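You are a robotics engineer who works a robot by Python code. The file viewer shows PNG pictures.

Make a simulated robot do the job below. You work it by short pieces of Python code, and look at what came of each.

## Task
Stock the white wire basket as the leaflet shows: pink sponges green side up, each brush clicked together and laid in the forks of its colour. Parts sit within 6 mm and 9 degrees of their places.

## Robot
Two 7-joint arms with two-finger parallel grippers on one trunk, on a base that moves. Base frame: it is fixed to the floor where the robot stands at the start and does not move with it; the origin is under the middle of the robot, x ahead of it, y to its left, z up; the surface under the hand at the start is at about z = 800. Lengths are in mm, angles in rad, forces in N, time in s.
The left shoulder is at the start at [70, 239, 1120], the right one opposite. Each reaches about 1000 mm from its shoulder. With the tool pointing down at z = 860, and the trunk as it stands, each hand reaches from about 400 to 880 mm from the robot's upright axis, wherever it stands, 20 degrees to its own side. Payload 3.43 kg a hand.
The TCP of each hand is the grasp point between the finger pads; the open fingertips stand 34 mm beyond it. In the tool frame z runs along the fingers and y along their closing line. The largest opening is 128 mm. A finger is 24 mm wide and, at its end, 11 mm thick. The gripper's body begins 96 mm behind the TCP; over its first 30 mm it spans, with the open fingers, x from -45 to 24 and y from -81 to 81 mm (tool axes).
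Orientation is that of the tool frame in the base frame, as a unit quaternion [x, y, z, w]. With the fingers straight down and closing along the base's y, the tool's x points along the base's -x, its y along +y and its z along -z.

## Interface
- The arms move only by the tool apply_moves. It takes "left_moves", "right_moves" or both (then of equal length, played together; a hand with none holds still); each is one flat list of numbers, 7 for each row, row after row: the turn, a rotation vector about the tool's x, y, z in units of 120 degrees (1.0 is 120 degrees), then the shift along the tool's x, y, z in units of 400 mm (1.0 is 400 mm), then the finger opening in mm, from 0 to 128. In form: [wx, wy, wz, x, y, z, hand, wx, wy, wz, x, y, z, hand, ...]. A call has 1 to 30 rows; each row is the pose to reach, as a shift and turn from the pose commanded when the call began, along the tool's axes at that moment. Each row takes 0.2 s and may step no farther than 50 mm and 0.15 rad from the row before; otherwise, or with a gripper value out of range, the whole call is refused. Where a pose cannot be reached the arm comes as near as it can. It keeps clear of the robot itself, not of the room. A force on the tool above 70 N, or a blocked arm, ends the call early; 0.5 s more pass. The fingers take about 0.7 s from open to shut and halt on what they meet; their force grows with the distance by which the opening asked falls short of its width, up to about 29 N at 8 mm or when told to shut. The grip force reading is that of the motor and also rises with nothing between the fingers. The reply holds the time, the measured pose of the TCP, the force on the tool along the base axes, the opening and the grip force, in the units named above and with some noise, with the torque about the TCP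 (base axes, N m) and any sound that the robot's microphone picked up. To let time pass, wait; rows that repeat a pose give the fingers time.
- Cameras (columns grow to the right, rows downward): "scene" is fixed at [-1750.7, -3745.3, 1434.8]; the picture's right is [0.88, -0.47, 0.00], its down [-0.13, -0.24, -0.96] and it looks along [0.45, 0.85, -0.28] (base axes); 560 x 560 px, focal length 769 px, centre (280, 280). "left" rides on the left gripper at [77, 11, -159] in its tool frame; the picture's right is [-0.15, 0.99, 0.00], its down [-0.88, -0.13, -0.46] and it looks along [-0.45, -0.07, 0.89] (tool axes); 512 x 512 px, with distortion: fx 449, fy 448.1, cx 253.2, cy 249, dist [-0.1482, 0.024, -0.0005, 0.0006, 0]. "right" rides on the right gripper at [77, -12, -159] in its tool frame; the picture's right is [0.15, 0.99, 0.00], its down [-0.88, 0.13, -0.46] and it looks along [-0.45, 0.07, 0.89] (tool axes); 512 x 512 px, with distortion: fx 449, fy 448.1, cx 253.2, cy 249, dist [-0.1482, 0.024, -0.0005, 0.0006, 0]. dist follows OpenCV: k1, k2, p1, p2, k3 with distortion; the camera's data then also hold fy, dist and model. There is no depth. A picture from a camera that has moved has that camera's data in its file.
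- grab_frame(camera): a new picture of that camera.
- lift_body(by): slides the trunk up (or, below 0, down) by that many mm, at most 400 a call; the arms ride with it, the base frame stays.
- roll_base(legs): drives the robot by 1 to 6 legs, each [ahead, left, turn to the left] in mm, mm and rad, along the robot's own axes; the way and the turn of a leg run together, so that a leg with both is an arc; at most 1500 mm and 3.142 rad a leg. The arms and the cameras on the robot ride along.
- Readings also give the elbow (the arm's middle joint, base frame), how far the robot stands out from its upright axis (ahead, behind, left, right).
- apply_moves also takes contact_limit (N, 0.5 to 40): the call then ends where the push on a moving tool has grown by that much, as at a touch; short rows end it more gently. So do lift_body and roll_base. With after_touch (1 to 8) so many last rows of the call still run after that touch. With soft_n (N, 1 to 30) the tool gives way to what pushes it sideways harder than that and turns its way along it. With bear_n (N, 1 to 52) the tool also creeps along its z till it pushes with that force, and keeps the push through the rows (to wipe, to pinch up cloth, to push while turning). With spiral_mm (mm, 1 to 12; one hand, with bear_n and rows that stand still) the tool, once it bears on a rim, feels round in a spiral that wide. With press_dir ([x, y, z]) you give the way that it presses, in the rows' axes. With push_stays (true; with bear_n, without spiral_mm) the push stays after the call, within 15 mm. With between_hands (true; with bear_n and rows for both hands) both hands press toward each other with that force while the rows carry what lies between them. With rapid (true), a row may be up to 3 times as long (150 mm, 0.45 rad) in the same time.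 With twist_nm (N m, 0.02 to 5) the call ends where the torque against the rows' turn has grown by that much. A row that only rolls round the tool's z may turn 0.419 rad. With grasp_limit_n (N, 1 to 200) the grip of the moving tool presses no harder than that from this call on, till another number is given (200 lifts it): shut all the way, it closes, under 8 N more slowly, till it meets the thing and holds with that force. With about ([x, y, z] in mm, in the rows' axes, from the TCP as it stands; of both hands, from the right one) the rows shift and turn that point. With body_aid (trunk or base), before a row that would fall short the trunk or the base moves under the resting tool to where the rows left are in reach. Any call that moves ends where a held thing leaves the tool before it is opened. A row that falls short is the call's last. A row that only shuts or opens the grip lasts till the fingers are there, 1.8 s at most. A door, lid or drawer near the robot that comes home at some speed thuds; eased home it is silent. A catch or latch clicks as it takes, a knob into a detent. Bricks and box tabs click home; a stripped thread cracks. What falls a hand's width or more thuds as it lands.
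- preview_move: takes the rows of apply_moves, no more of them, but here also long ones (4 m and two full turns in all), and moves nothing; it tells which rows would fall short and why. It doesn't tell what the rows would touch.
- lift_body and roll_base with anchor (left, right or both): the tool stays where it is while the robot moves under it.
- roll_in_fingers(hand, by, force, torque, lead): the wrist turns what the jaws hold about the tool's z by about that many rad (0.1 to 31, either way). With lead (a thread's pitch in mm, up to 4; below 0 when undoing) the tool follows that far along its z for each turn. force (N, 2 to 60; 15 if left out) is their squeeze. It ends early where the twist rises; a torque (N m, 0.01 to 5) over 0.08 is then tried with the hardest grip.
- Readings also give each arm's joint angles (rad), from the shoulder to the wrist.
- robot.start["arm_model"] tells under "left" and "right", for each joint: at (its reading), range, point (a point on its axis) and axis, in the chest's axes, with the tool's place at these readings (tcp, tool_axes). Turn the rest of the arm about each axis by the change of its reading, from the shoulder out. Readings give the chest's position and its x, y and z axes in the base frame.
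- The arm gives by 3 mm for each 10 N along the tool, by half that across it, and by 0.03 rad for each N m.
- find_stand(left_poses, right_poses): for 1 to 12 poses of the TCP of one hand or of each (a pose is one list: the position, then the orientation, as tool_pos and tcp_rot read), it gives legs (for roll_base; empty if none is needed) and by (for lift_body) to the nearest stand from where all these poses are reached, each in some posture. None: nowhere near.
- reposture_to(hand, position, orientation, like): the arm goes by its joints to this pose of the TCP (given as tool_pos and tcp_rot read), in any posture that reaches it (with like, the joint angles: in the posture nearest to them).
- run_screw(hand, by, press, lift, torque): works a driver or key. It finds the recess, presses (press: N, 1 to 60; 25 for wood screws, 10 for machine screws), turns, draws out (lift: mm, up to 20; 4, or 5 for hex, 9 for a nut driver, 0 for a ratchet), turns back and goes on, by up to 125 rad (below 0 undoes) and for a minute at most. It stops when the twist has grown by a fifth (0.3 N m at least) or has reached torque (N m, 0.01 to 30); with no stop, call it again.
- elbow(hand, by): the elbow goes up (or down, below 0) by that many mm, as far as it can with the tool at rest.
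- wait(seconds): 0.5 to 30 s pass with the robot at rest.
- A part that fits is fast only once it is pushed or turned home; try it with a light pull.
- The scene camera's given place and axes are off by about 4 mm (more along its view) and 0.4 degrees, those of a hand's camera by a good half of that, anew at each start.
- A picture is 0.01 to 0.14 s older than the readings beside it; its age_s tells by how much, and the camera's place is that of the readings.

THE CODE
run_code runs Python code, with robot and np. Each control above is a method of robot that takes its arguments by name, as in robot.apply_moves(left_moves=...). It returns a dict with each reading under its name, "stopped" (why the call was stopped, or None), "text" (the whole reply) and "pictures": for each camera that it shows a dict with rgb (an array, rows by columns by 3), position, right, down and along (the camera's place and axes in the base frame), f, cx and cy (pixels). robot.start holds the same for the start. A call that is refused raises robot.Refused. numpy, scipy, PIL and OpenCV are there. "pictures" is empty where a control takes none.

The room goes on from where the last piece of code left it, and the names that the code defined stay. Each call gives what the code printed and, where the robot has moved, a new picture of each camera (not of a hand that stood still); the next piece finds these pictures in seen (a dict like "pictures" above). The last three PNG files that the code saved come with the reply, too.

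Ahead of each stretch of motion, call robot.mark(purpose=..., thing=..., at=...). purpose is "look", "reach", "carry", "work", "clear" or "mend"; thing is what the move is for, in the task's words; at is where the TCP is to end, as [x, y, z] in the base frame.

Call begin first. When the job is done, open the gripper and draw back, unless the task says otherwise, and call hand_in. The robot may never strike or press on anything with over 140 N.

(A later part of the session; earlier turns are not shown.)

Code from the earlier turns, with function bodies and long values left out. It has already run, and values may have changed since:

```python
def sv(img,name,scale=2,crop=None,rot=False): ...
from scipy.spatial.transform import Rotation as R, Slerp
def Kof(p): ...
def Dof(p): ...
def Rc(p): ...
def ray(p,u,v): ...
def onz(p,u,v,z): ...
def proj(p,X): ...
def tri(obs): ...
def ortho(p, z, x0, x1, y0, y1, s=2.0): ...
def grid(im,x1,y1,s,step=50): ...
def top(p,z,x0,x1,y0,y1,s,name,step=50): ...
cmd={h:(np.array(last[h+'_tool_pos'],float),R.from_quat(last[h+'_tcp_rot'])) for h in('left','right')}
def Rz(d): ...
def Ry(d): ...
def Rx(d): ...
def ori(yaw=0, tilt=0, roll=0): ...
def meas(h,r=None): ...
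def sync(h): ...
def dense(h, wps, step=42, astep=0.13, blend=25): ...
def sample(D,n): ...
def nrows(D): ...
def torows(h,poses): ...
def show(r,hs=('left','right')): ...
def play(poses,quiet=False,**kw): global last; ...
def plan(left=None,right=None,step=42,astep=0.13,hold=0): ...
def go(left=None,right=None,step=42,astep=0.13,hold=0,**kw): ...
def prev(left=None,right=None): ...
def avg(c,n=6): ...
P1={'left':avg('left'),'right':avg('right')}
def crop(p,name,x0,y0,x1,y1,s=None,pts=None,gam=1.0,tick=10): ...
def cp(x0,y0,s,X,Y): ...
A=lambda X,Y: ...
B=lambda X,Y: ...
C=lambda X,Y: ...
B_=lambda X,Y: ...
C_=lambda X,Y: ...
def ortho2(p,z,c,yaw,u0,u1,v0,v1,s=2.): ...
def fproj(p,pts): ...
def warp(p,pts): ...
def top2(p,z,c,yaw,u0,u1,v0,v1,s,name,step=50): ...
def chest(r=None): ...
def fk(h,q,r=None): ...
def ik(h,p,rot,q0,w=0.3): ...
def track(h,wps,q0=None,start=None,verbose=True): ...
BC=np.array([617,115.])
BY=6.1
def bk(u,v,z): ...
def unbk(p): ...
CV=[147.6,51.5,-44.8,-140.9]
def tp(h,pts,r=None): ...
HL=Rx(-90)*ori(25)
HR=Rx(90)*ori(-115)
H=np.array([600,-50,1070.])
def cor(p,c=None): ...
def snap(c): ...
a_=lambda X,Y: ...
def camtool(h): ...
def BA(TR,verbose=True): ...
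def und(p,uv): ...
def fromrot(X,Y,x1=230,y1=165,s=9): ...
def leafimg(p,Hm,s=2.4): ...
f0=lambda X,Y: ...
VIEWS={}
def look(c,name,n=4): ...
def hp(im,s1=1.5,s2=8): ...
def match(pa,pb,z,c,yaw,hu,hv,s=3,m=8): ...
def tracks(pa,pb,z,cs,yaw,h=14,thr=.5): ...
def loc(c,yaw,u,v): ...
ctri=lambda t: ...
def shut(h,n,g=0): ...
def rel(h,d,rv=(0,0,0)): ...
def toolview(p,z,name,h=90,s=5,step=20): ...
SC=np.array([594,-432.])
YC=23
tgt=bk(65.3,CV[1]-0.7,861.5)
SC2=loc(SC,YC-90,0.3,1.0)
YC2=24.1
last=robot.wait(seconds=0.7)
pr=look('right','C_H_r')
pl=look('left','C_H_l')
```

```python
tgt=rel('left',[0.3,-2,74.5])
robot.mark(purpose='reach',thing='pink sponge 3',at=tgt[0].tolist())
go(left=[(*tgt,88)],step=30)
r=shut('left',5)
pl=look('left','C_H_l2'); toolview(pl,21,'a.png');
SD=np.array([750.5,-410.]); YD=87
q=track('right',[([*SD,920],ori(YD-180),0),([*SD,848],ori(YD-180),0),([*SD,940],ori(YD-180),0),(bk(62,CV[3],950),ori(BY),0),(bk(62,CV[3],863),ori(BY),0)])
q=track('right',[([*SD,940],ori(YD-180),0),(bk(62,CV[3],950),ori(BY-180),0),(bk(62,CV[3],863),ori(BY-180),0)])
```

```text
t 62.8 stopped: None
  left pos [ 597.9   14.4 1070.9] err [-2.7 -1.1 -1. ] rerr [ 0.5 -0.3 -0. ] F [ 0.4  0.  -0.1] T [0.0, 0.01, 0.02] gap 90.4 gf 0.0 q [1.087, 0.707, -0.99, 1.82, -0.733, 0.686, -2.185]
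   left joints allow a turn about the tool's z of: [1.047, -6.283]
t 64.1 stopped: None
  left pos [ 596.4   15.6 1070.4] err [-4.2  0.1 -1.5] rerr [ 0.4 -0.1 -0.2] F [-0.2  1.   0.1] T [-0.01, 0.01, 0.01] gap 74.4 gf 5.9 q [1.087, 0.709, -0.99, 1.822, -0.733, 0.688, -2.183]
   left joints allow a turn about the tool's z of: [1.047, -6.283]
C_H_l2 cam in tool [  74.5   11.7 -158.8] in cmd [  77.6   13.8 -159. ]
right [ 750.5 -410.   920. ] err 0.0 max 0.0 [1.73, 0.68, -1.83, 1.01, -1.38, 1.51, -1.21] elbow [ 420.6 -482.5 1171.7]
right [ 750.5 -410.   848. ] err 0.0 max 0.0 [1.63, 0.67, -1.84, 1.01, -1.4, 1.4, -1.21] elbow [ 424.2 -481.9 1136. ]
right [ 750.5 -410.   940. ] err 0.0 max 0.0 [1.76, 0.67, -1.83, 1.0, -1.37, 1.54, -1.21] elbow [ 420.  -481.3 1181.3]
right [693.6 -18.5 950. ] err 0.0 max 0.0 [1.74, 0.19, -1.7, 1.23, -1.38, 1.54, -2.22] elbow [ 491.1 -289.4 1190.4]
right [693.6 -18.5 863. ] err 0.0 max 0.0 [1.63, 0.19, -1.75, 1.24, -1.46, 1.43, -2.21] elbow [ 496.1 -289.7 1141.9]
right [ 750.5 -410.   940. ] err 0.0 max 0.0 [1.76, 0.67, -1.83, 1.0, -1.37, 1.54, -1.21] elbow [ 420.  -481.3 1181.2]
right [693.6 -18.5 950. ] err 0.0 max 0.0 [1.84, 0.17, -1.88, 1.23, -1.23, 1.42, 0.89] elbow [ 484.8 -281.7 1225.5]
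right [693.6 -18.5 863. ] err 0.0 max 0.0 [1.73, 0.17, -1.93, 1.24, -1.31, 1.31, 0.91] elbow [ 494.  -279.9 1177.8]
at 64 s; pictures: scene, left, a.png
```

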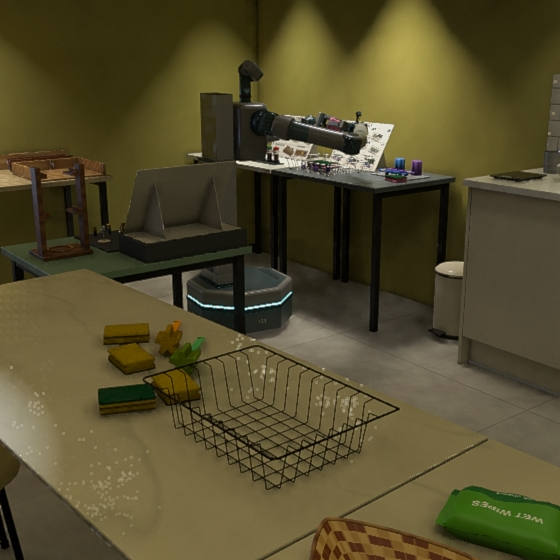

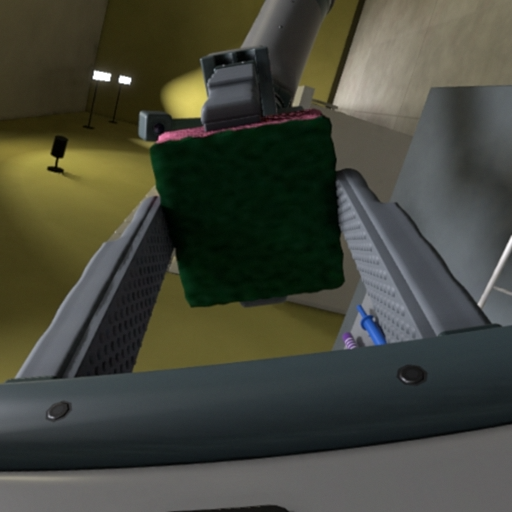

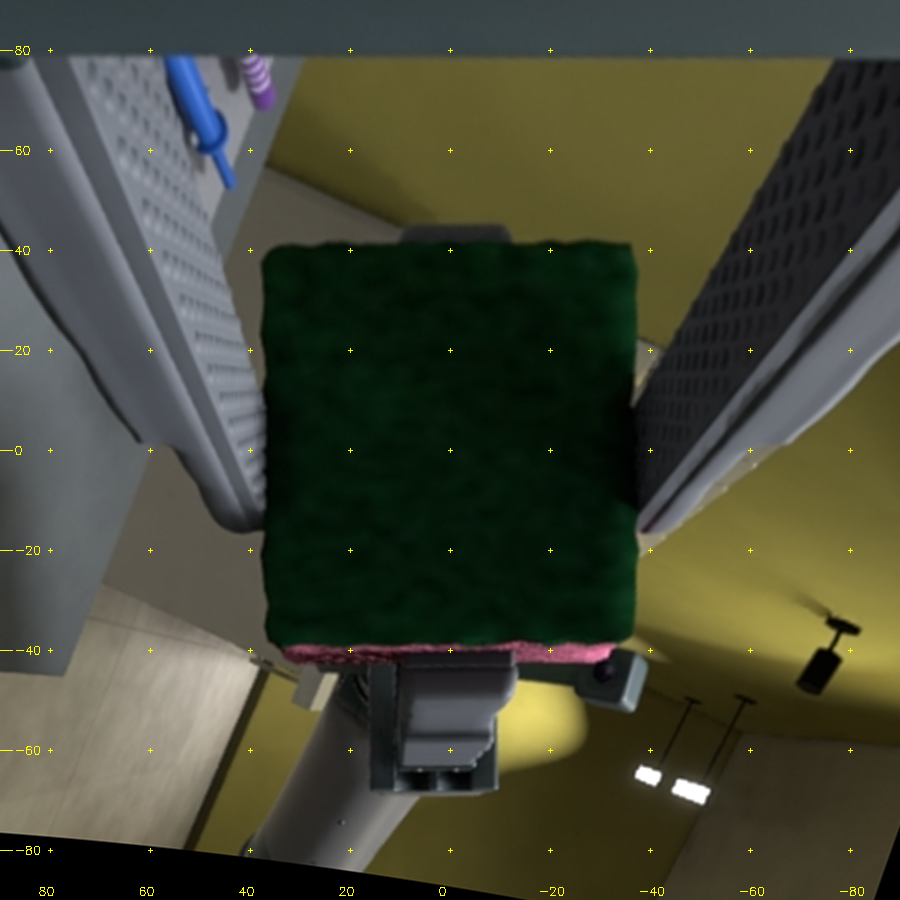

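```python
def soft(h,a=0.6):
    p,q=meas(h); e=(q*cmd[h][1].inv()).as_rotvec()
    cmd[h]=(cmd[h][0]+a*(p-cmd[h][0]),R.from_rotvec(a*e)*cmd[h][1])
robot.mark(purpose='clear',thing='pink sponge 3',at=rel('right',[0,0,-45])[0].tolist())
play({'right':[(*cmd['right'],128)]},quiet=True); print(last['left_finger_gap'],last['left_grasp_force'])
soft('left',.8); soft('right',.4)
robot.mark(purpose='carry',thing='pink sponge 3',at=bk(62,CV[2],863).tolist())
go(left=[(*rel('left',[0,0,-35]),0),(bk(61.5,CV[2],965),ori(BY),0),(bk(61.5,CV[2],900),ori(BY),0)],
   right=[(*rel('right',[0,0,-45]),128),([*SD,920],ori(YD-180),98)],astep=0.125)
pl=look('left','C_cell'); pr=look('right','D_hover')
toolview(pl,21,'b.png')
top2(cor(pr),828,SD,YD-180,-80,160,-130,130,4,'c.png',20)
```

```text
68.6 2.3
t 69.4 stopped: None
  left pos [683.7  75.6 898.9] err [ 0.8 -1.4 -1.1] rerr [ 0.2 -0.2 -0.1] F [0.8 0.1 0.8] T [0.01, 0.03, 0.0] gap 56.9 gf 2.8 q [1.646, 0.342, -1.67, 1.403, -1.497, 1.508, -1.981]
  right pos [ 749.8 -410.1  920.4] err [-0.7 -0.1  0.4] rerr [0.  0.2 0.2] F [-0.5 -0.5  0.1] T [0.04, -0.02, -0.01] gap 97.8 gf 0.0 q [1.689, 0.698, -1.73, 1.044, -1.454, 1.545, -1.182]
   left joints allow a turn about the tool's z of: [0.873, -5.061] | right joints allow a turn about the tool's z of: [4.189, -1.745]
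C_cell cam in tool [  75.7   11.3 -158.7] in cmd [  75.7    9.4 -157.3]
D_hover cam in tool [  76.6   -9.9 -161.4] in cmd [  76.5  -10.3 -161.8]
at 69 s; pictures: scene, right, left, b.png, c.png
```

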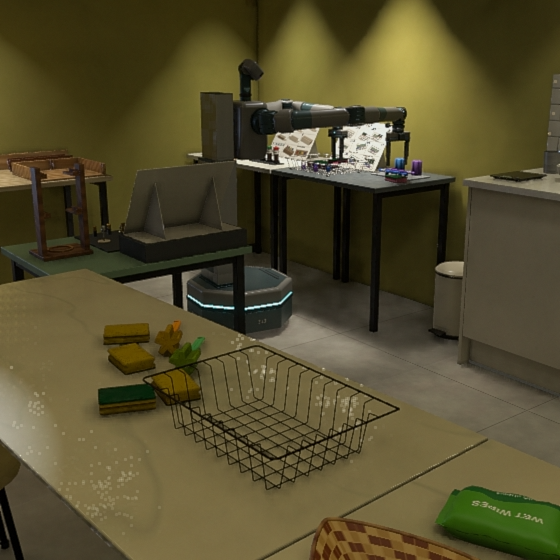

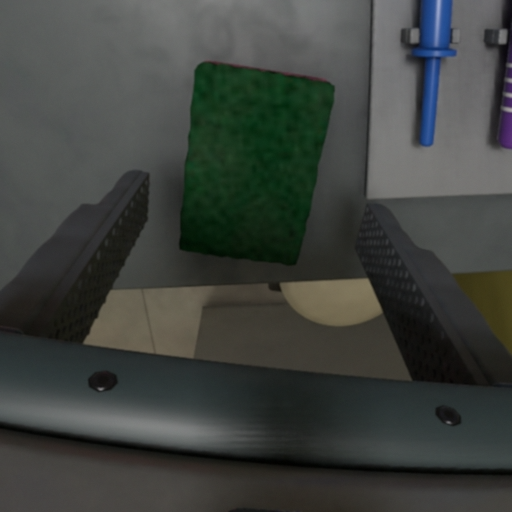

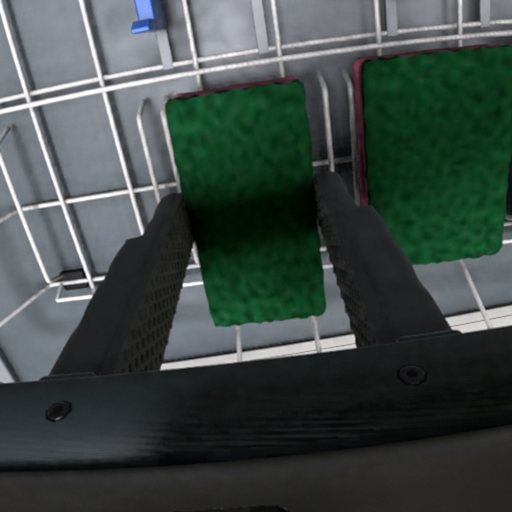

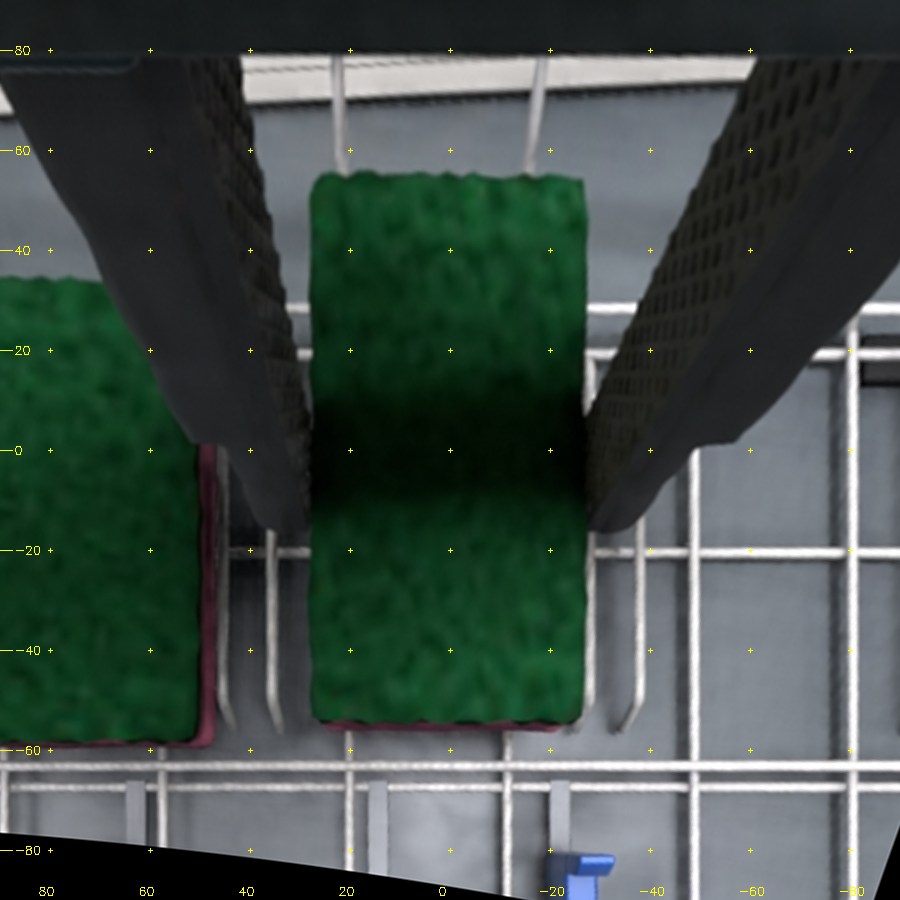

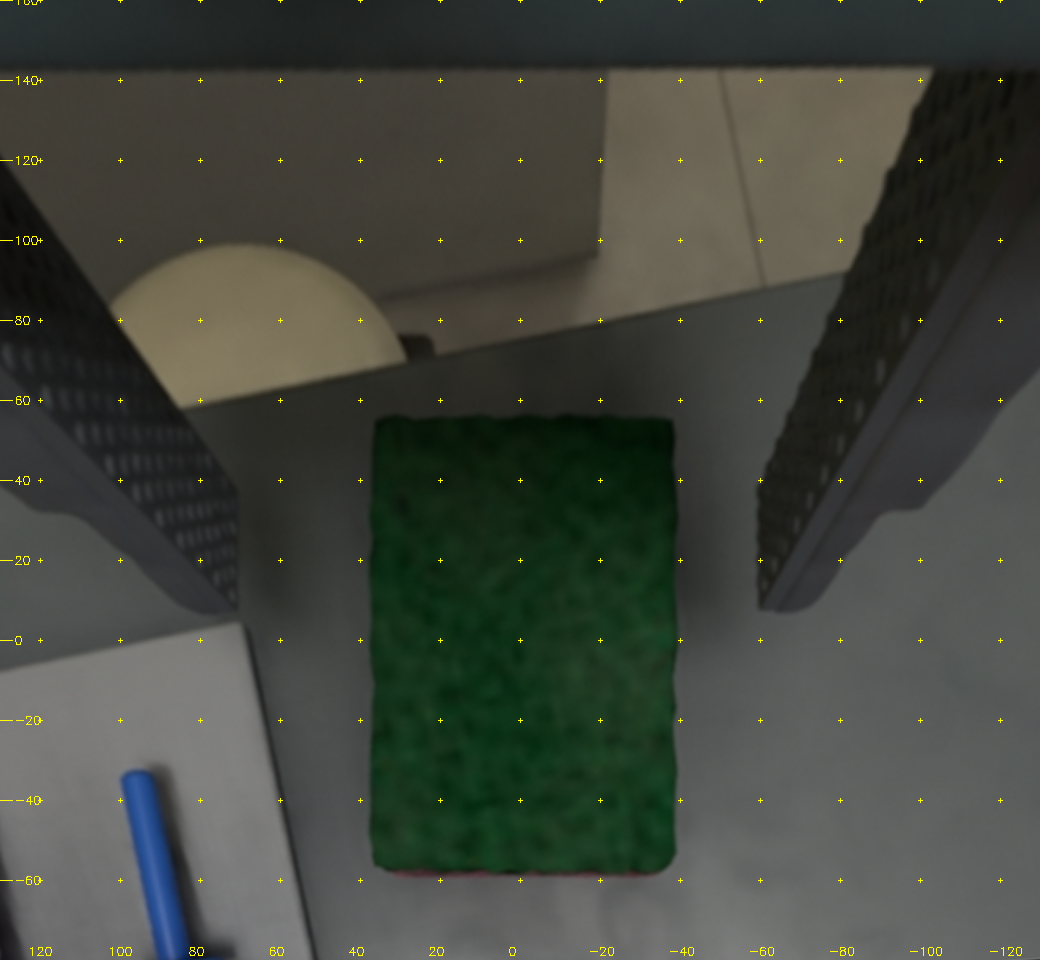

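```python
tgt=bk(61.3,CV[2]+1.0,862.5)
go(left=[(bk(61.3,CV[2]+1,882),ori(BY),0),(tgt,ori(BY),0)],step=20,contact_limit=2.5)
cmd['left']=(np.array([*tgt[:2],max(cmd['left'][0][2],861.5)]),ori(BY))
pl=look('left','C_set')
toolview(pl,21,'b.png');
```

```text
t 71.7 stopped: stopped in row 2 (left hand): the force on the tool changed by as much as was asked; the commanded pose now lies on the row's line, as far along as the tool got
  left pos [683.7  76.8 866.3] err [ 1.1 -1.2  3.8] rerr [ 0.4 -0.2 -0.1] F [-0.6  0.8  0.3] T [0.0, -0.08, -0.01] gap 55.9 gf 2.8 q [1.602, 0.34, -1.688, 1.401, -1.532, 1.471, -1.979]
   left joints allow a turn about the tool's z of: [0.873, -5.061] | stopped in row 2 (left hand): the force on the tool changed by as much as was asked; the commanded pose now lies on the row's line, as far along as the tool got
C_set cam in tool [  77.    11.9 -158.2] in cmd [  76.7    9.9 -157.9]
at 72 s; pictures: scene, left, b.png
```

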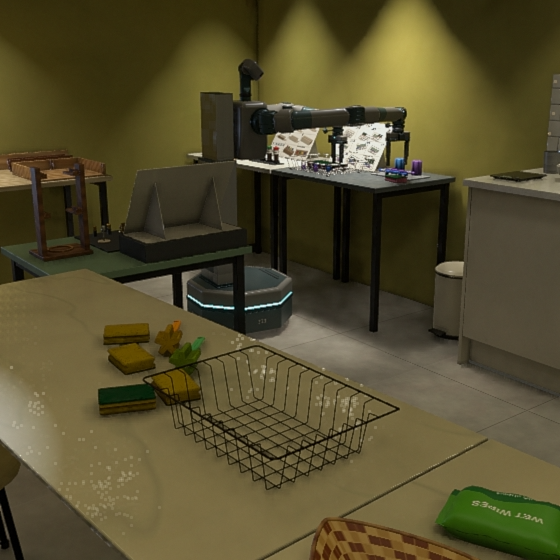

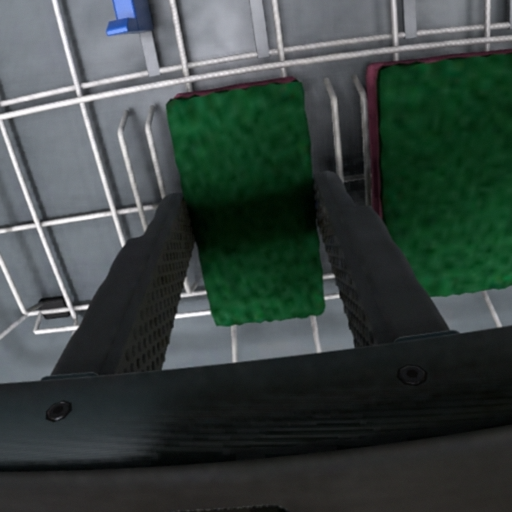

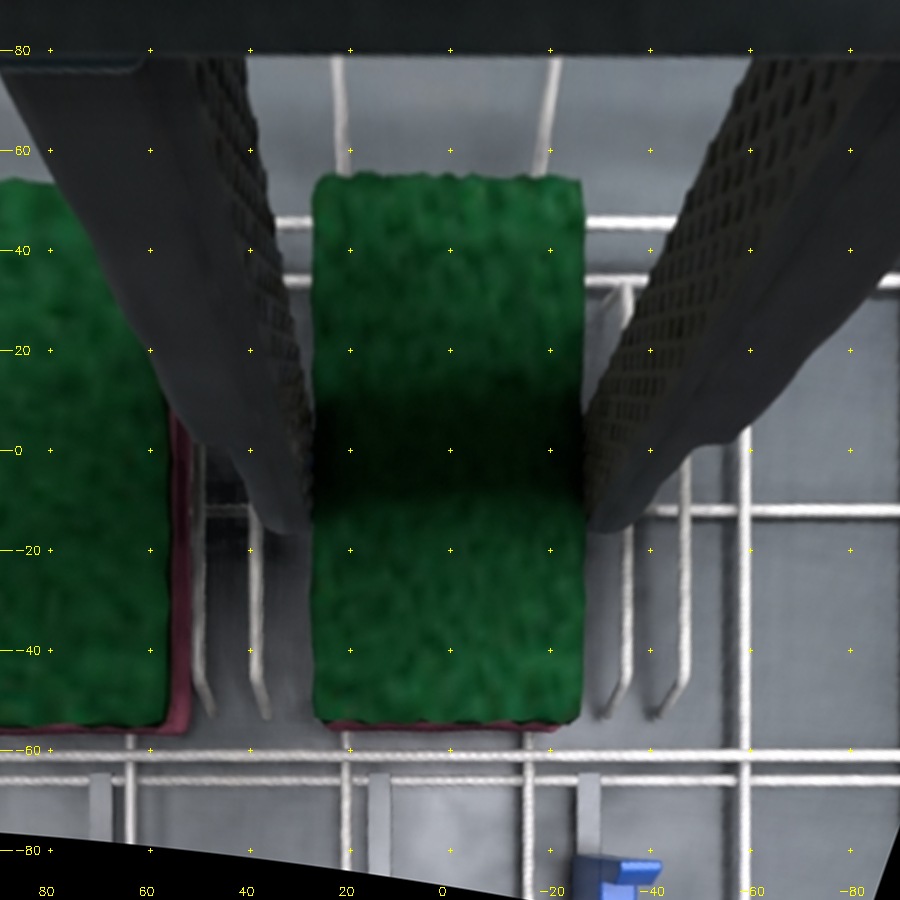

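```python
crop(VIEWS['B_hover'],'a.png',380,0,512,380,3,gam=0.7)
crop(VIEWS['D_hover'],'b.png',360,0,512,210,5,gam=0.7)
crop(P1['left'],'c.png',0,90,110,230,7,gam=0.7)
```

```text
a.png origin 380 0 scale 3
b.png origin 360 0 scale 5
c.png origin 0 90 scale 7
at 72 s; pictures: a.png, b.png, c.png
```

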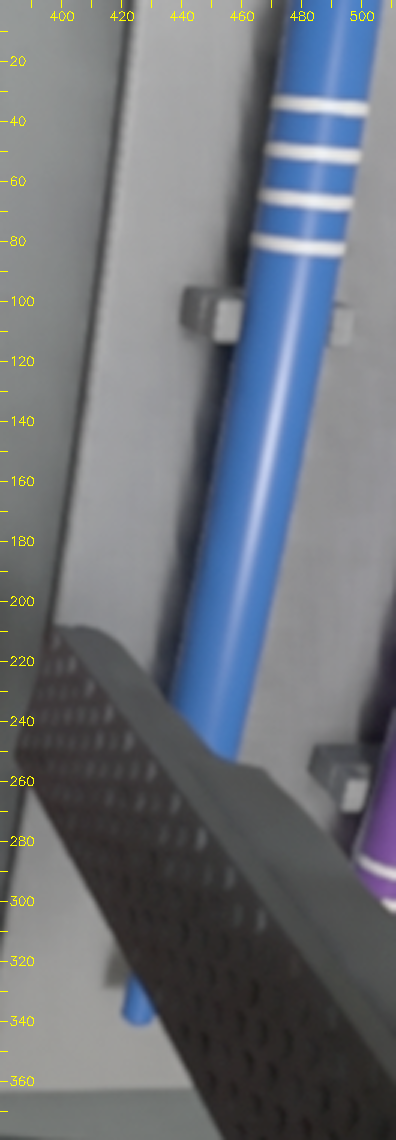

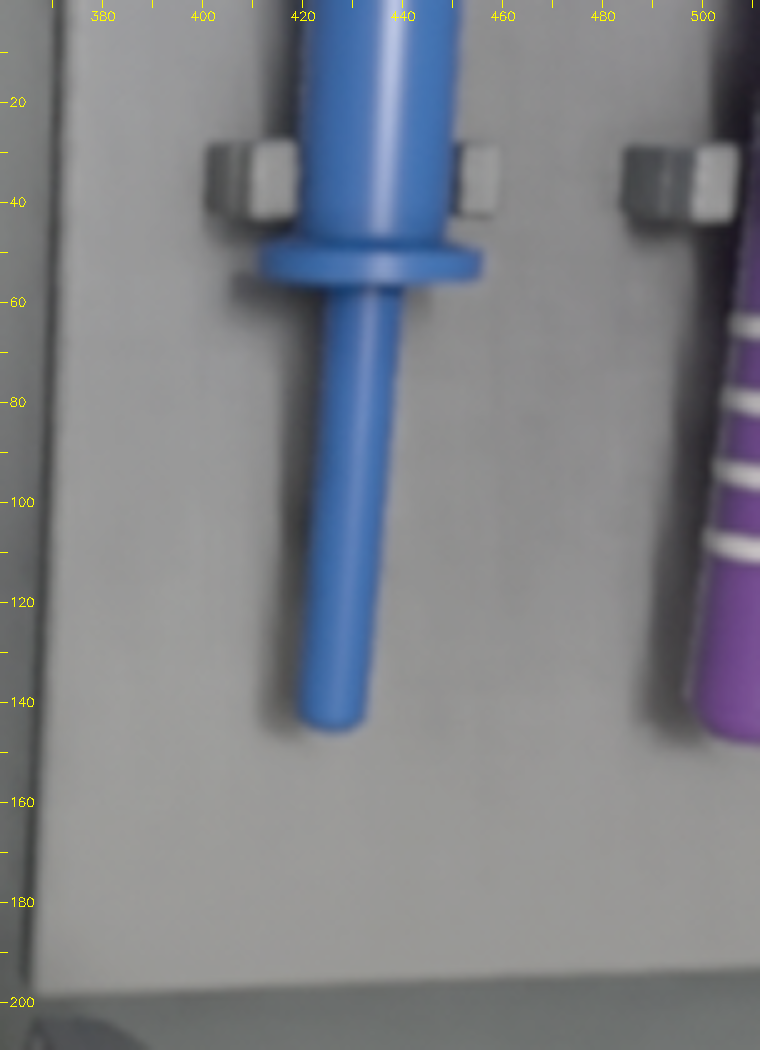

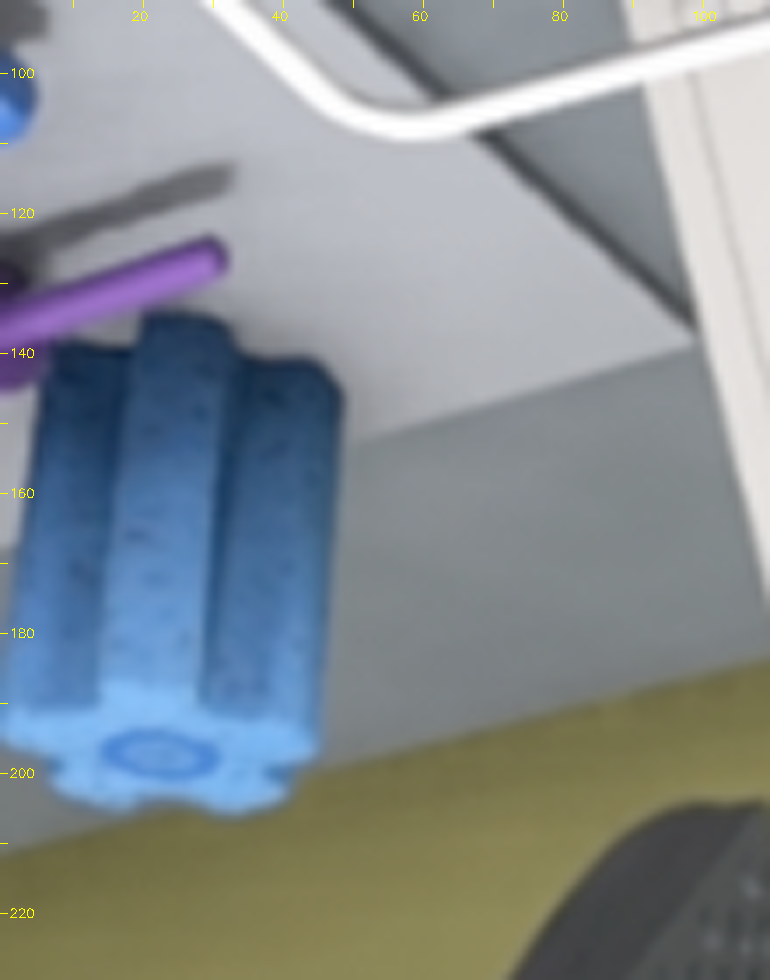

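```python
Bh=lambda X,Y:(VIEWS['B_hover'],*cp(380,0,3,X,Y)); Dh=lambda X,Y:(VIEWS['D_hover'],*cp(360,0,5,X,Y)); Lc=lambda X,Y:(P1['left'],*cp(0,90,7,X,Y))
N=dict(btip=[a_(105,196),Bh(138,1017),Dh(331,720)],bcol=[a_(286,200),Dh(370,262)],ring1=[a_(830,208),Bh(320,105)],ring4=[a_(739,207),Bh(299,244)],
 post=[a_(684,169),Bh(228,321)],post2=[a_(315,162),Dh(274,181)],ppost=[a_(333,301),Dh(715,184),Bh(356,794)],bsock=[a_(690,625),Lc(160,754)],ptip=[a_(882,347),Lc(212,257),A(272,1120)],trayc=[Lc(697,340),a_(969,498)])
for k,t in N.items(): print(k,*ctri(t))
cp1=cor(P1['right'])
for k,uv,z in(('bend',a_(912,208),826),('pend',a_(130,333),826),('pcol',a_(708,346),826),('psock',a_(267,626),881)): print(k,onz(cp1,uv[1],uv[2],z))
```

```text
btip [ 848.9 -382.8  824.8] [array([0.6, 0.4]), array([ 0.3, -0.3]), array([-1.2,  1.5])]
bcol [ 841.7 -331.8  824.7] [array([0.5, 0.2]), array([-0.6,  1.1])]
ring1 [ 815.9 -185.1  828.3] [array([-0.4,  0.2]), array([-0.2, -0.9])]
ring4 [ 820.2 -209.2  827.8] [array([-0.2,  0.1]), array([-0.2, -0.4])]
post [ 813.3 -225.7  823.4] [array([-0.2,  0.1]), array([-0.2, -0.4])]
post2 [ 830.9 -325.   819.8] [array([0.5, 0.2]), array([-0.6,  1. ])]
ppost [ 879.2 -317.4  823.4] [array([0.2, 0.6]), array([-1.7,  1. ]), array([ 0.4, -0.4])]
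bsock [ 928.1 -202.7  886.8] [array([-0. , -0.4]), array([0.2, 0.3])]
ptip [ 863.6 -157.7  828.4] [array([-0.1,  0.1]), array([0.4, 0.3]), array([-0.2, -0.4])]
trayc [ 944.6 -104.2  806.8] [array([0.1, 0.2]), array([-0. , -0.2])]
bend [ 813.4 -162.1  826. ]
pend [ 899.6 -377.6  826. ]
pcol [ 874.3 -207.1  826. ]
psock [ 961.6 -326.1  881. ]
at 72 s; pictures: none, as the robot has not moved
```

```python
def unit(v): v=np.array(v,float); return v/np.linalg.norm(v)
def hold(d,back,al=30):
    # d: pin direction; back: direction (perp. to d) in which the fingers point; pin lies along tool (-cos al,0,sin al)
    d=unit(d); b=unit(np.array(back,float)-d*np.dot(back,d)); a=np.radians(al)
    z=np.cos(a)*b+np.sin(a)*d; x=-(np.cos(a)*d-np.sin(a)*b); return R.from_matrix(np.array([x,np.cross(z,x),z]).T)
GZ=22
def tcp(g,rot): return np.array(g,float)-rot.apply([0,0,GZ])
dn=np.array([0,0,-1.]); dB=unit([849-814.5,-383+162,0]); dP=unit([863.6-899,-157.7+378,0]); ev=bk(0,1,0)-bk(0,0,0)
gB=np.array([841.8,-334,827])-55*dB; gP=np.array([871.8,-205.5,827])-52*dP
def az(a): return np.array([np.cos(np.radians(a)),np.sin(np.radians(a)),0])
q0=track('right',[(bk(62,CV[3],950),ori(BY-180),0)],verbose=False)
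q1=track('right',[(bk(62,CV[3],950),ori(BY),0)],verbose=False)
for off in([0,0,0],[110,0,0]):
    off=np.array(off,float); print('base',off)
    rb=hold(dB,dn); ri=hold(dn,az(0)); rf=hold(ev,dn); rp=hold(dP,dn); rpf=hold(-ev,dn); up=np.array([0,0,1.])
    W=[(tcp(gB,rb)+70*up,rb),(tcp(gB,rb),rb),(tcp([928,-203,1020],ri),ri),(tcp([928,-203,941],ri),ri),(tcp([928,-203,1020],ri),ri),(tcp(bk(-37,0,950),rf),rf),(tcp(bk(-37,0,850),rf),rf),
       (tcp(gP,rp)+70*up,rp),(tcp(gP,rp),rp),(tcp([954,-325,1020],ri),ri),(tcp([954,-325,941],ri),ri),(tcp(bk(-88,4,950),rpf),rpf),(tcp(bk(-88,4,850),rpf),rpf)]
    track('right',[(p-off,r_,0) for p,r_ in W],q0=q1)
```

```text
base [0. 0. 0.]
right [ 831.6 -268.8  916.1] err 0.0 max 0.0 [1.65, 0.15, -1.9, 0.65, -1.77, 1.62, -1.24] elbow [ 499.6 -274.2 1152.3]
right [ 831.6 -268.8  846.1] err 0.0 max 0.0 [1.55, 0.13, -1.91, 0.6, -1.79, 1.53, -1.22] elbow [ 500.4 -265.4 1110.5]
right [ 908.9 -203.  1031. ] err 0.0 max 0.0 [1.52, 0.53, -1.43, 1.38, -2.49, 1.02, 1.05] elbow [ 456.8 -430.8 1115.3]
right [ 908.9 -203.   952. ] err 0.0 max 0.0 [1.41, 0.53, -1.45, 1.37, -2.61, 0.95, 1.13] elbow [ 453.3 -429.5 1071.3]
right [ 908.9 -203.  1031. ] err 0.0 max 0.0 [1.52, 0.53, -1.42, 1.38, -2.49, 1.02, 1.05] elbow [ 456.8 -430.6 1114.2]
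right [581.4 100.1 969.1] err 0.0 max 0.0 [1.24, 0.18, -0.96, 1.66, -1.71, 1.63, 2.81] elbow [ 481.2 -289.8 1007.9]
right [581.4 100.1 869.1] err 0.0 max 0.0 [1.1, 0.21, -1.04, 1.65, -1.82, 1.52, 2.72] elbow [ 457.6 -300.9  949.6]
right [ 881.8 -267.7  916.1] err 57.6 max 57.6 [1.53, 0.24, -1.12, 0.17, -1.51, 1.6, 1.37] elbow [ 495.1 -314.4 1125.8]
right [ 881.8 -267.7  846.1] err 60.4 max 60.4 [1.45, 0.24, -1.13, 0.17, -1.5, 1.52, 1.33] elbow [ 493.4 -313.6 1089.3]
right [ 934.9 -325.  1031. ] err 0.0 max 42.4 [1.67, 0.66, -1.7, 1.23, -2.25, 0.72, 0.94] elbow [ 428.8 -477.5 1159.6]
right [ 934.9 -325.   952. ] err 0.0 max 0.0 [1.54, 0.66, -1.69, 1.22, -2.41, 0.65, 1.05] elbow [ 431.1 -475.6 1115.2]
right [527.9 120.6 969.1] err 0.0 max 0.0 [1.86, -0.28, -1.81, 1.29, -1.3, 1.87, -0.18] elbow [ 460.3  -90.1 1234.9]
right [527.9 120.6 869.1] err 0.0 max 0.0 [1.71, -0.31, -1.92, 1.28, -1.4, 1.76, -0.15] elbow [ 468.6  -81.5 1174.2]
base [110.   0.   0.]
right [ 721.6 -268.8  916.1] err 0.0 max 0.0 [1.73, 0.43, -1.89, 1.36, -1.76, 1.72, -0.82] elbow [ 471.  -389.5 1184. ]
right [ 721.6 -268.8  846.1] err 0.0 max 0.0 [1.64, 0.41, -1.92, 1.34, -1.81, 1.64, -0.79] elbow [ 476.4 -384.4 1144.7]
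right [ 798.9 -203.  1031. ] err 0.0 max 0.0 [1.48, 0.69, -1.38, 1.83, -2.57, 1.27, 1.21] elbow [ 420.9 -489.4 1102. ]
right [ 798.9 -203.   952. ] err 0.0 max 0.0 [1.36, 0.69, -1.42, 1.82, -2.71, 1.2, 1.28] elbow [ 414.8 -489.3 1058.4]
right [ 798.9 -203.  1031. ] err 0.0 max 0.0 [1.47, 0.69, -1.38, 1.83, -2.57, 1.27, 1.21] elbow [ 420.9 -489.3 1101.3]
right [471.4 100.1 969.1] err 12.5 max 12.5 [0.96, 0.02, -0.69, 1.99, -1.9, 1.98, 2.97] elbow [ 438.2 -226.2  904.9]
right [471.4 100.1 869.1] err 0.0 max 0.0 [0.8, 0.08, -0.79, 2.01, -2.05, 1.86, 2.88] elbow [ 396.2 -253.1  847.4]
right [ 771.8 -267.7  916.1] err 0.0 max 0.0 [1.27, 0.4, -0.6, 0.78, -1.86, 1.88, 1.68] elbow [ 463.  -392.1 1036.2]
right [ 771.8 -267.7  846.1] err 0.0 max 0.0 [1.19, 0.4, -0.61, 0.75, -1.88, 1.79, 1.61] elbow [ 455.5 -388.3 1004.2]
right [ 824.9 -325.  1031. ] err 0.0 max 0.0 [1.2, 0.79, -0.94, 1.71, -2.52, 1.18, 0.79] elbow [ 376.5 -526.4 1029.6]
right [ 824.9 -325.   952. ] err 0.0 max 0.0 [1.07, 0.79, -0.96, 1.7, -2.64, 1.07, 0.85] elbow [ 360.8 -526.6  990.8]
right [417.9 120.6 969.1] err 0.0 max 0.0 [1.76, -0.27, -1.62, 1.6, -1.29, 1.98, 0.19] elbow [ 468.5  -93.  1204.1]
right [417.9 120.6 869.1] err 0.0 max 0.0 [1.62, -0.29, -1.77, 1.59, -1.42, 1.87, 0.2] elbow [ 472.8  -86.2 1142.9]
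at 72 s; pictures: none, as the robot has not moved
```

```python
robot.mark(purpose='clear',thing='pink sponge 3',at=[540,380,1040])
play({'left':[(*cmd['left'],84)]},quiet=True)
SD2=loc(SD,YD-180,-1.9,-0.6)
go(left=[([*cmd['left'][0][:2],950],ori(BY),86),([540,380,1040],Rx(-30)*ori(BY),128)],right=[([*SD2,849.5],ori(YD-180),94)])
robot.mark(purpose='reach',thing='pink sponge 4',at=cmd['right'][0].tolist())
shut('right',5.5)
last=robot.wait(seconds=0.6); print(last['right_finger_gap'],last['right_grasp_force'])
pl=look('left','park1'); pr=look('right','D_grip')
top2(cor(pl),841,BC,BY,-160,180,-240,240,2.4,'a.png',20); toolview(pr,19,'b.png');
```

```text
t 75.9 stopped: None
  left pos [ 540.5  380.4 1041.8] err [0.5 0.4 1.8] rerr [ 0.2 -0.   0.3] F [0.8 0.5 0.1] T [0.0, 0.02, 0.0] gap 126.1 gf 0.0 q [1.669, 1.229, -1.368, 1.747, -1.044, 1.567, -2.435]
  right pos [ 749.7 -408.   850.3] err [-0.3  0.1  0.8] rerr [-0.1  0.1  0.1] F [-0.7 -1.1 -0.1] T [-0.01, 0.02, 0.01] gap 94.8 gf 0.1 q [1.587, 0.696, -1.735, 1.045, -1.485, 1.442, -1.176]
   left joints allow a turn about the tool's z of: [0.524, -5.585] | right joints allow a turn about the tool's z of: [4.189, -1.745]
t 77.9 stopped: None
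  right pos [ 749.3 -407.3  850.9] err [-0.7  0.8  1.4] rerr [-0.2  0.2  0.2] F [-0.3 -0.5  0.3] T [0.0, 0.0, 0.03] gap 71.1 gf 5.0 q [1.588, 0.693, -1.737, 1.042, -1.485, 1.447, -1.178]
   right joints allow a turn about the tool's z of: [4.189, -1.745]
67.4 5.6
park1 cam in tool [  75.2   12.  -157.2] in cmd [  75.4   10.7 -158.8]
D_grip cam in tool [  76.1  -10.1 -160.6] in cmd [  77.2  -10.1 -161.7]
at 79 s; pictures: scene, right, left, a.png, b.png
```

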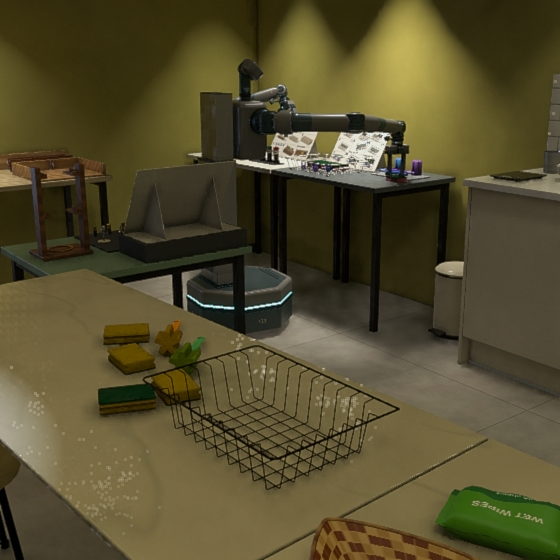

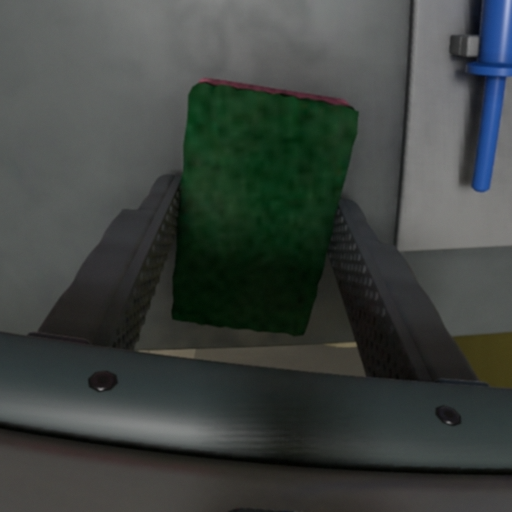

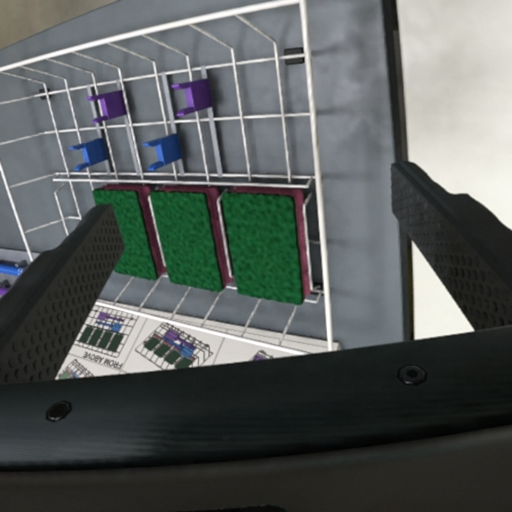

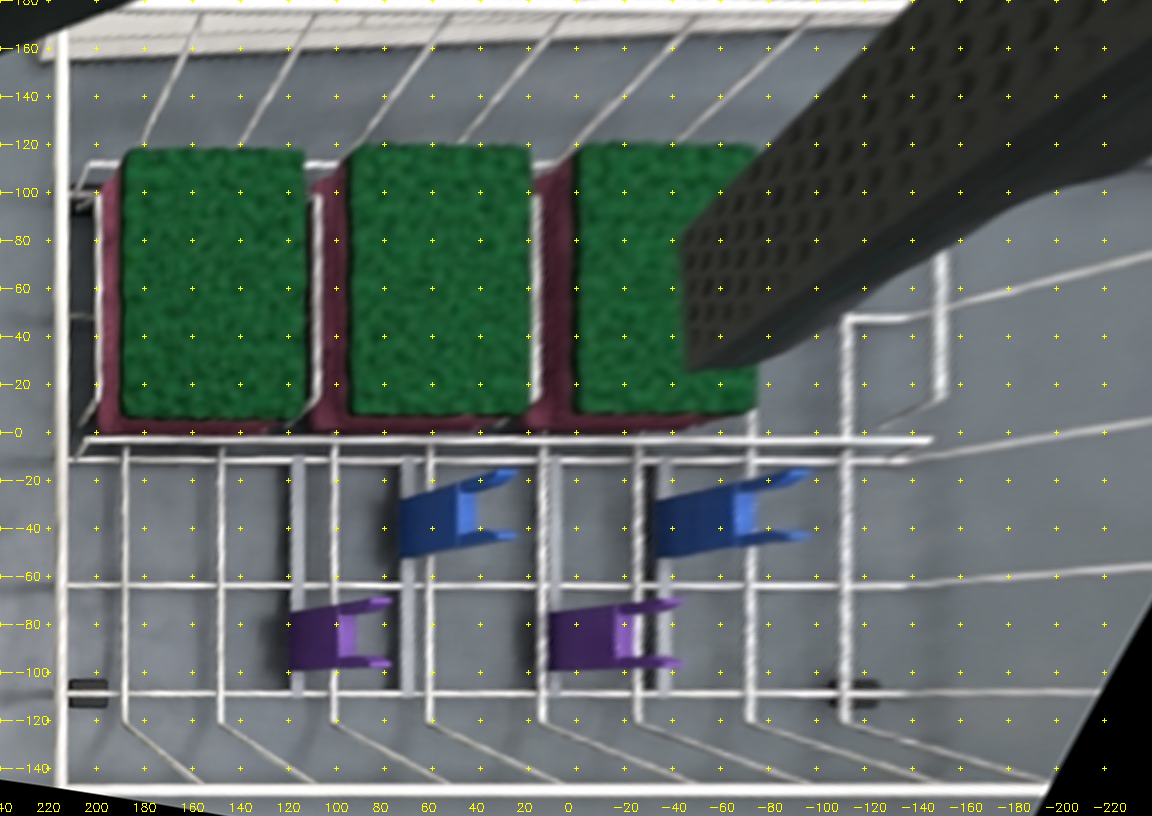

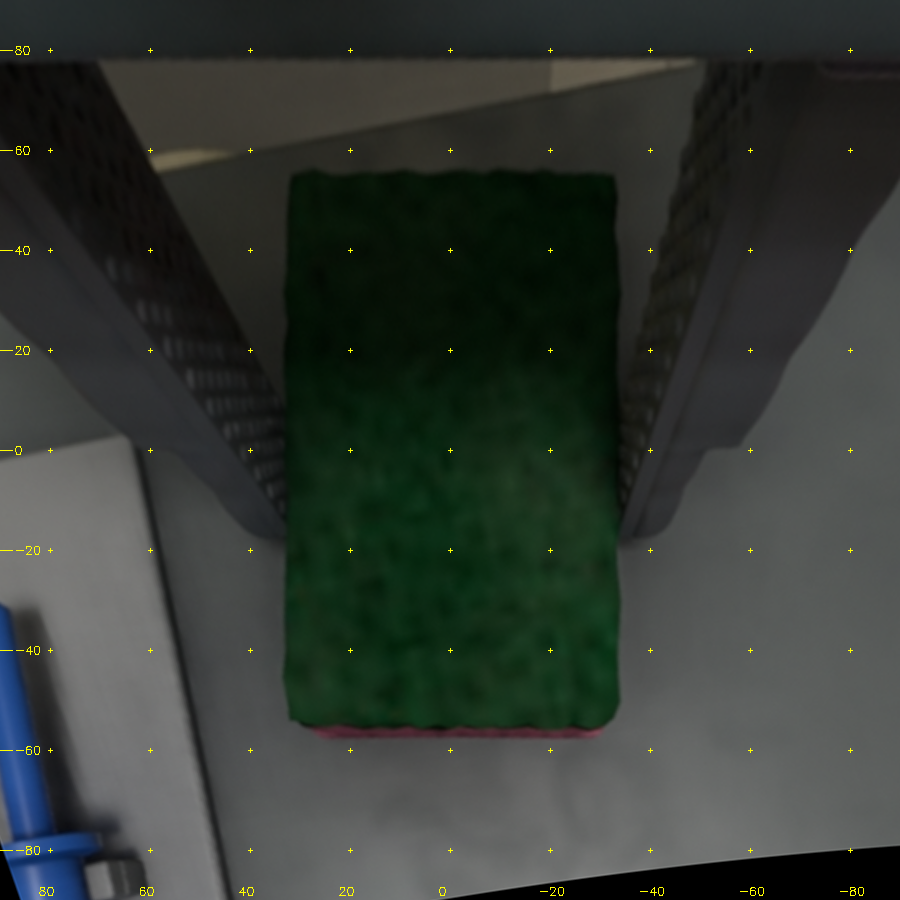

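```python
robot.mark(purpose='carry',thing='pink sponge 4',at=bk(62,CV[3],862).tolist())
go(right=[([*SD2,900],ori(YD-180),0),([718,-190,955],ori(-35),0),(bk(62,CV[3],950),ori(BY),0),(bk(62,CV[3],900),ori(BY),0)])
pr=look('right','D_cell')
toolview(pr,20,'b.png'); top2(cor(pr),823,BC,BY,-40,180,-250,-30,4.5,'a.png',20)
```

```text
t 82.8 stopped: None
  right pos [692.9 -18.4 899.7] err [-0.7  0.1 -0.3] rerr [-0.2  0.2  0.1] F [ 0.4 -0.6 -0.2] T [-0.01, 0.0, 0.01] gap 54.2 gf 3.9 q [1.641, 0.208, -1.665, 1.271, -1.484, 1.517, -2.192]
   right joints allow a turn about the tool's z of: [5.236, -0.698]
D_cell cam in tool [  76.6  -11.5 -160.5] in cmd [  76.6  -10.8 -160.6]
at 83 s; pictures: scene, right, b.png, a.png
```

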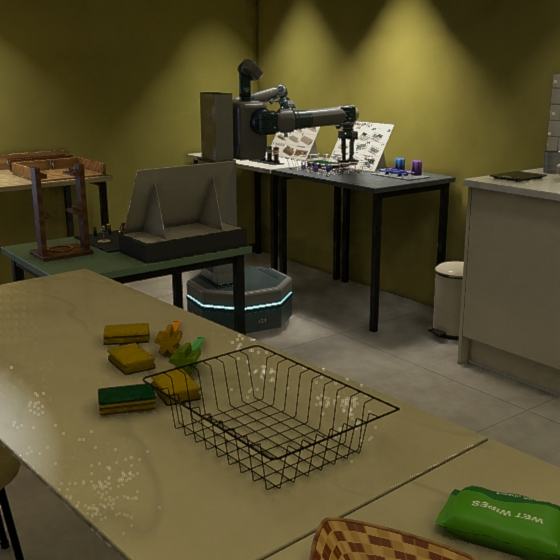

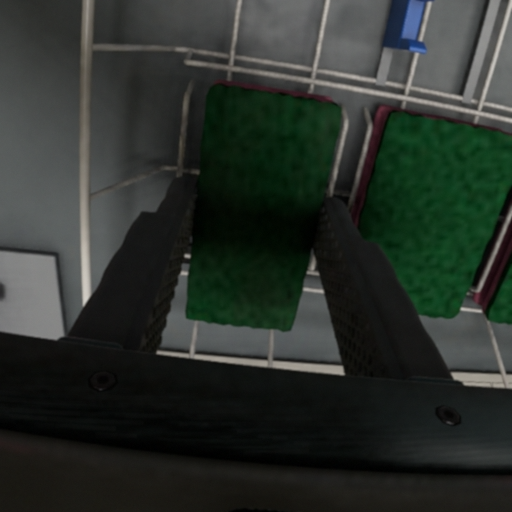

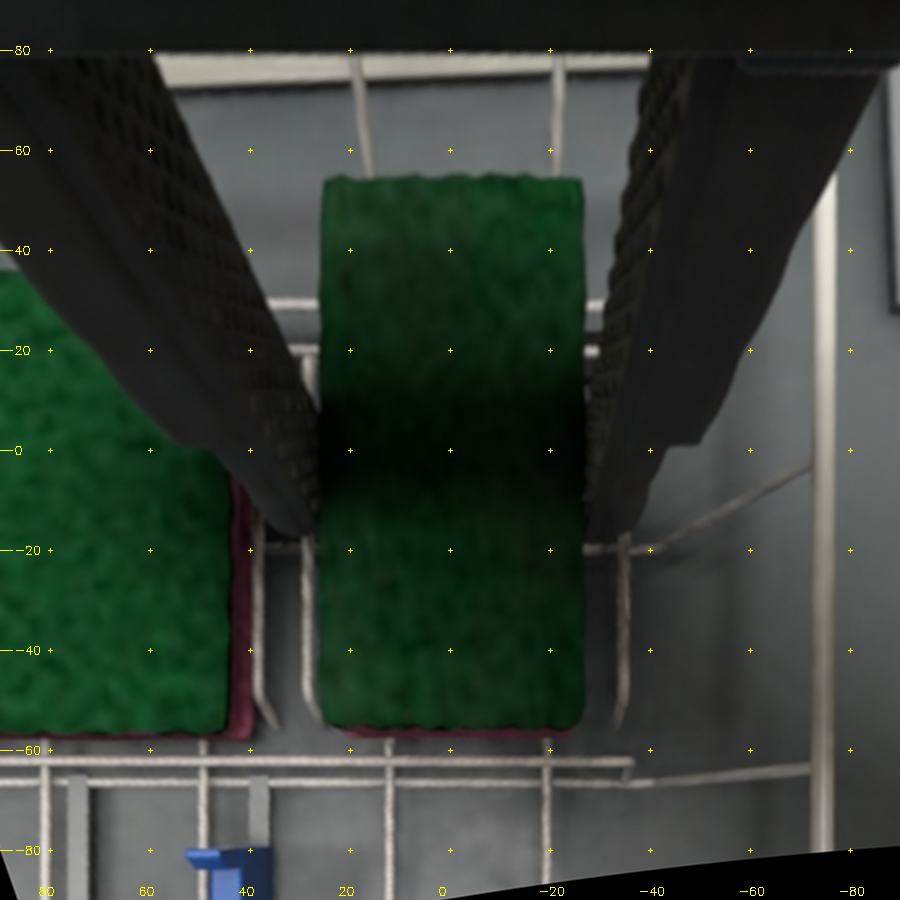

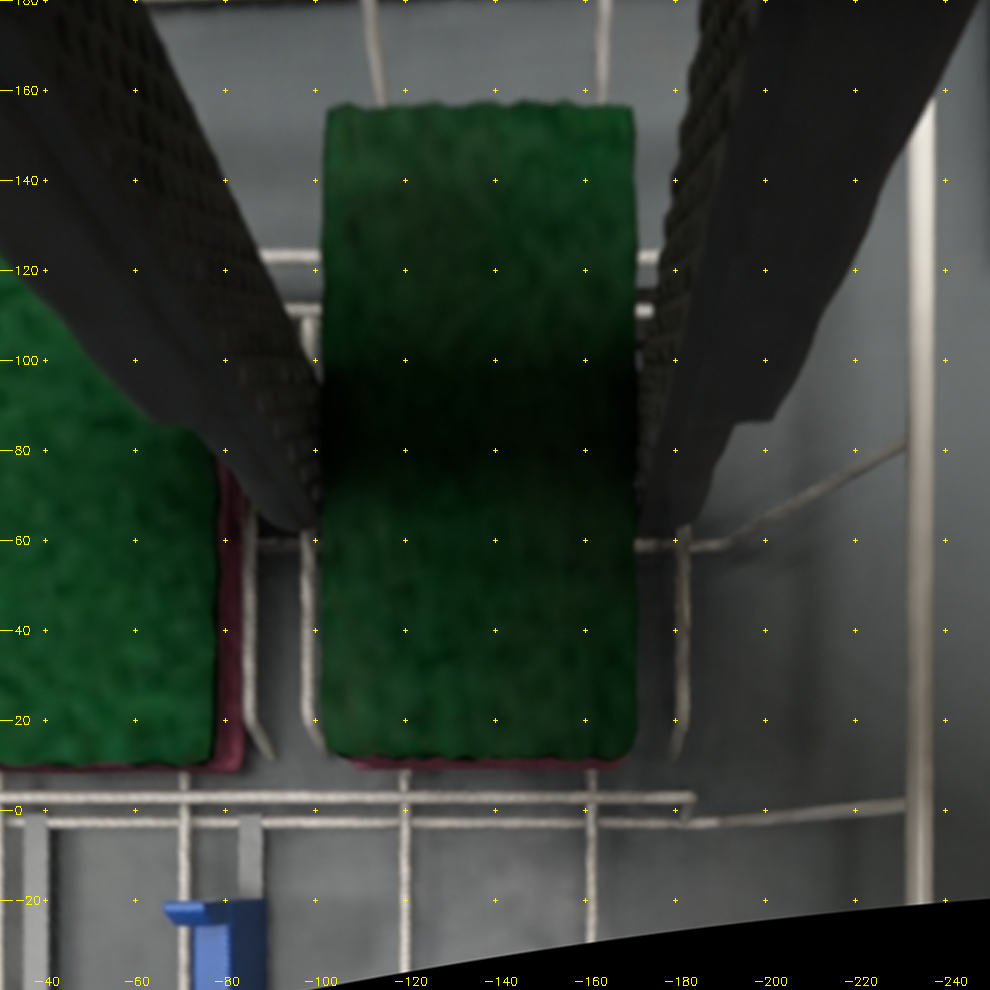

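```python
tgt=bk(63.7,CV[3]+0.2,861)
go(right=[(bk(63.7,CV[3]+.2,882),ori(BY),0),(tgt,ori(BY),0)],step=20,contact_limit=2.5)
cmd['right']=(np.array([*tgt[:2],max(cmd['right'][0][2],861)]),ori(BY))
pr=look('right','D_set')
toolview(pr,20,'b.png');
```

```text
t 85.2 stopped: stopped in row 2 (right hand): the force on the tool changed by as much as was asked; the commanded pose now lies on the row's line, as far along as the tool got
  right pos [694.1 -17.4 864. ] err [-1.2  0.7  3. ] rerr [-0.4  0.2  0.1] F [-0.8  0.4  0.8] T [-0.02, 0.08, -0.04] gap 54.1 gf 4.1 q [1.593, 0.199, -1.684, 1.255, -1.517, 1.477, -2.197]
   right joints allow a turn about the tool's z of: [5.236, -0.698] | stopped in row 2 (right hand): the force on the tool changed by as much as was asked; the commanded pose now lies on the row's line, as far along as the tool got
D_set cam in tool [  76.2  -12.5 -160.1] in cmd [  76.6  -10.8 -160.5]
at 85 s; pictures: scene, right, b.png
```

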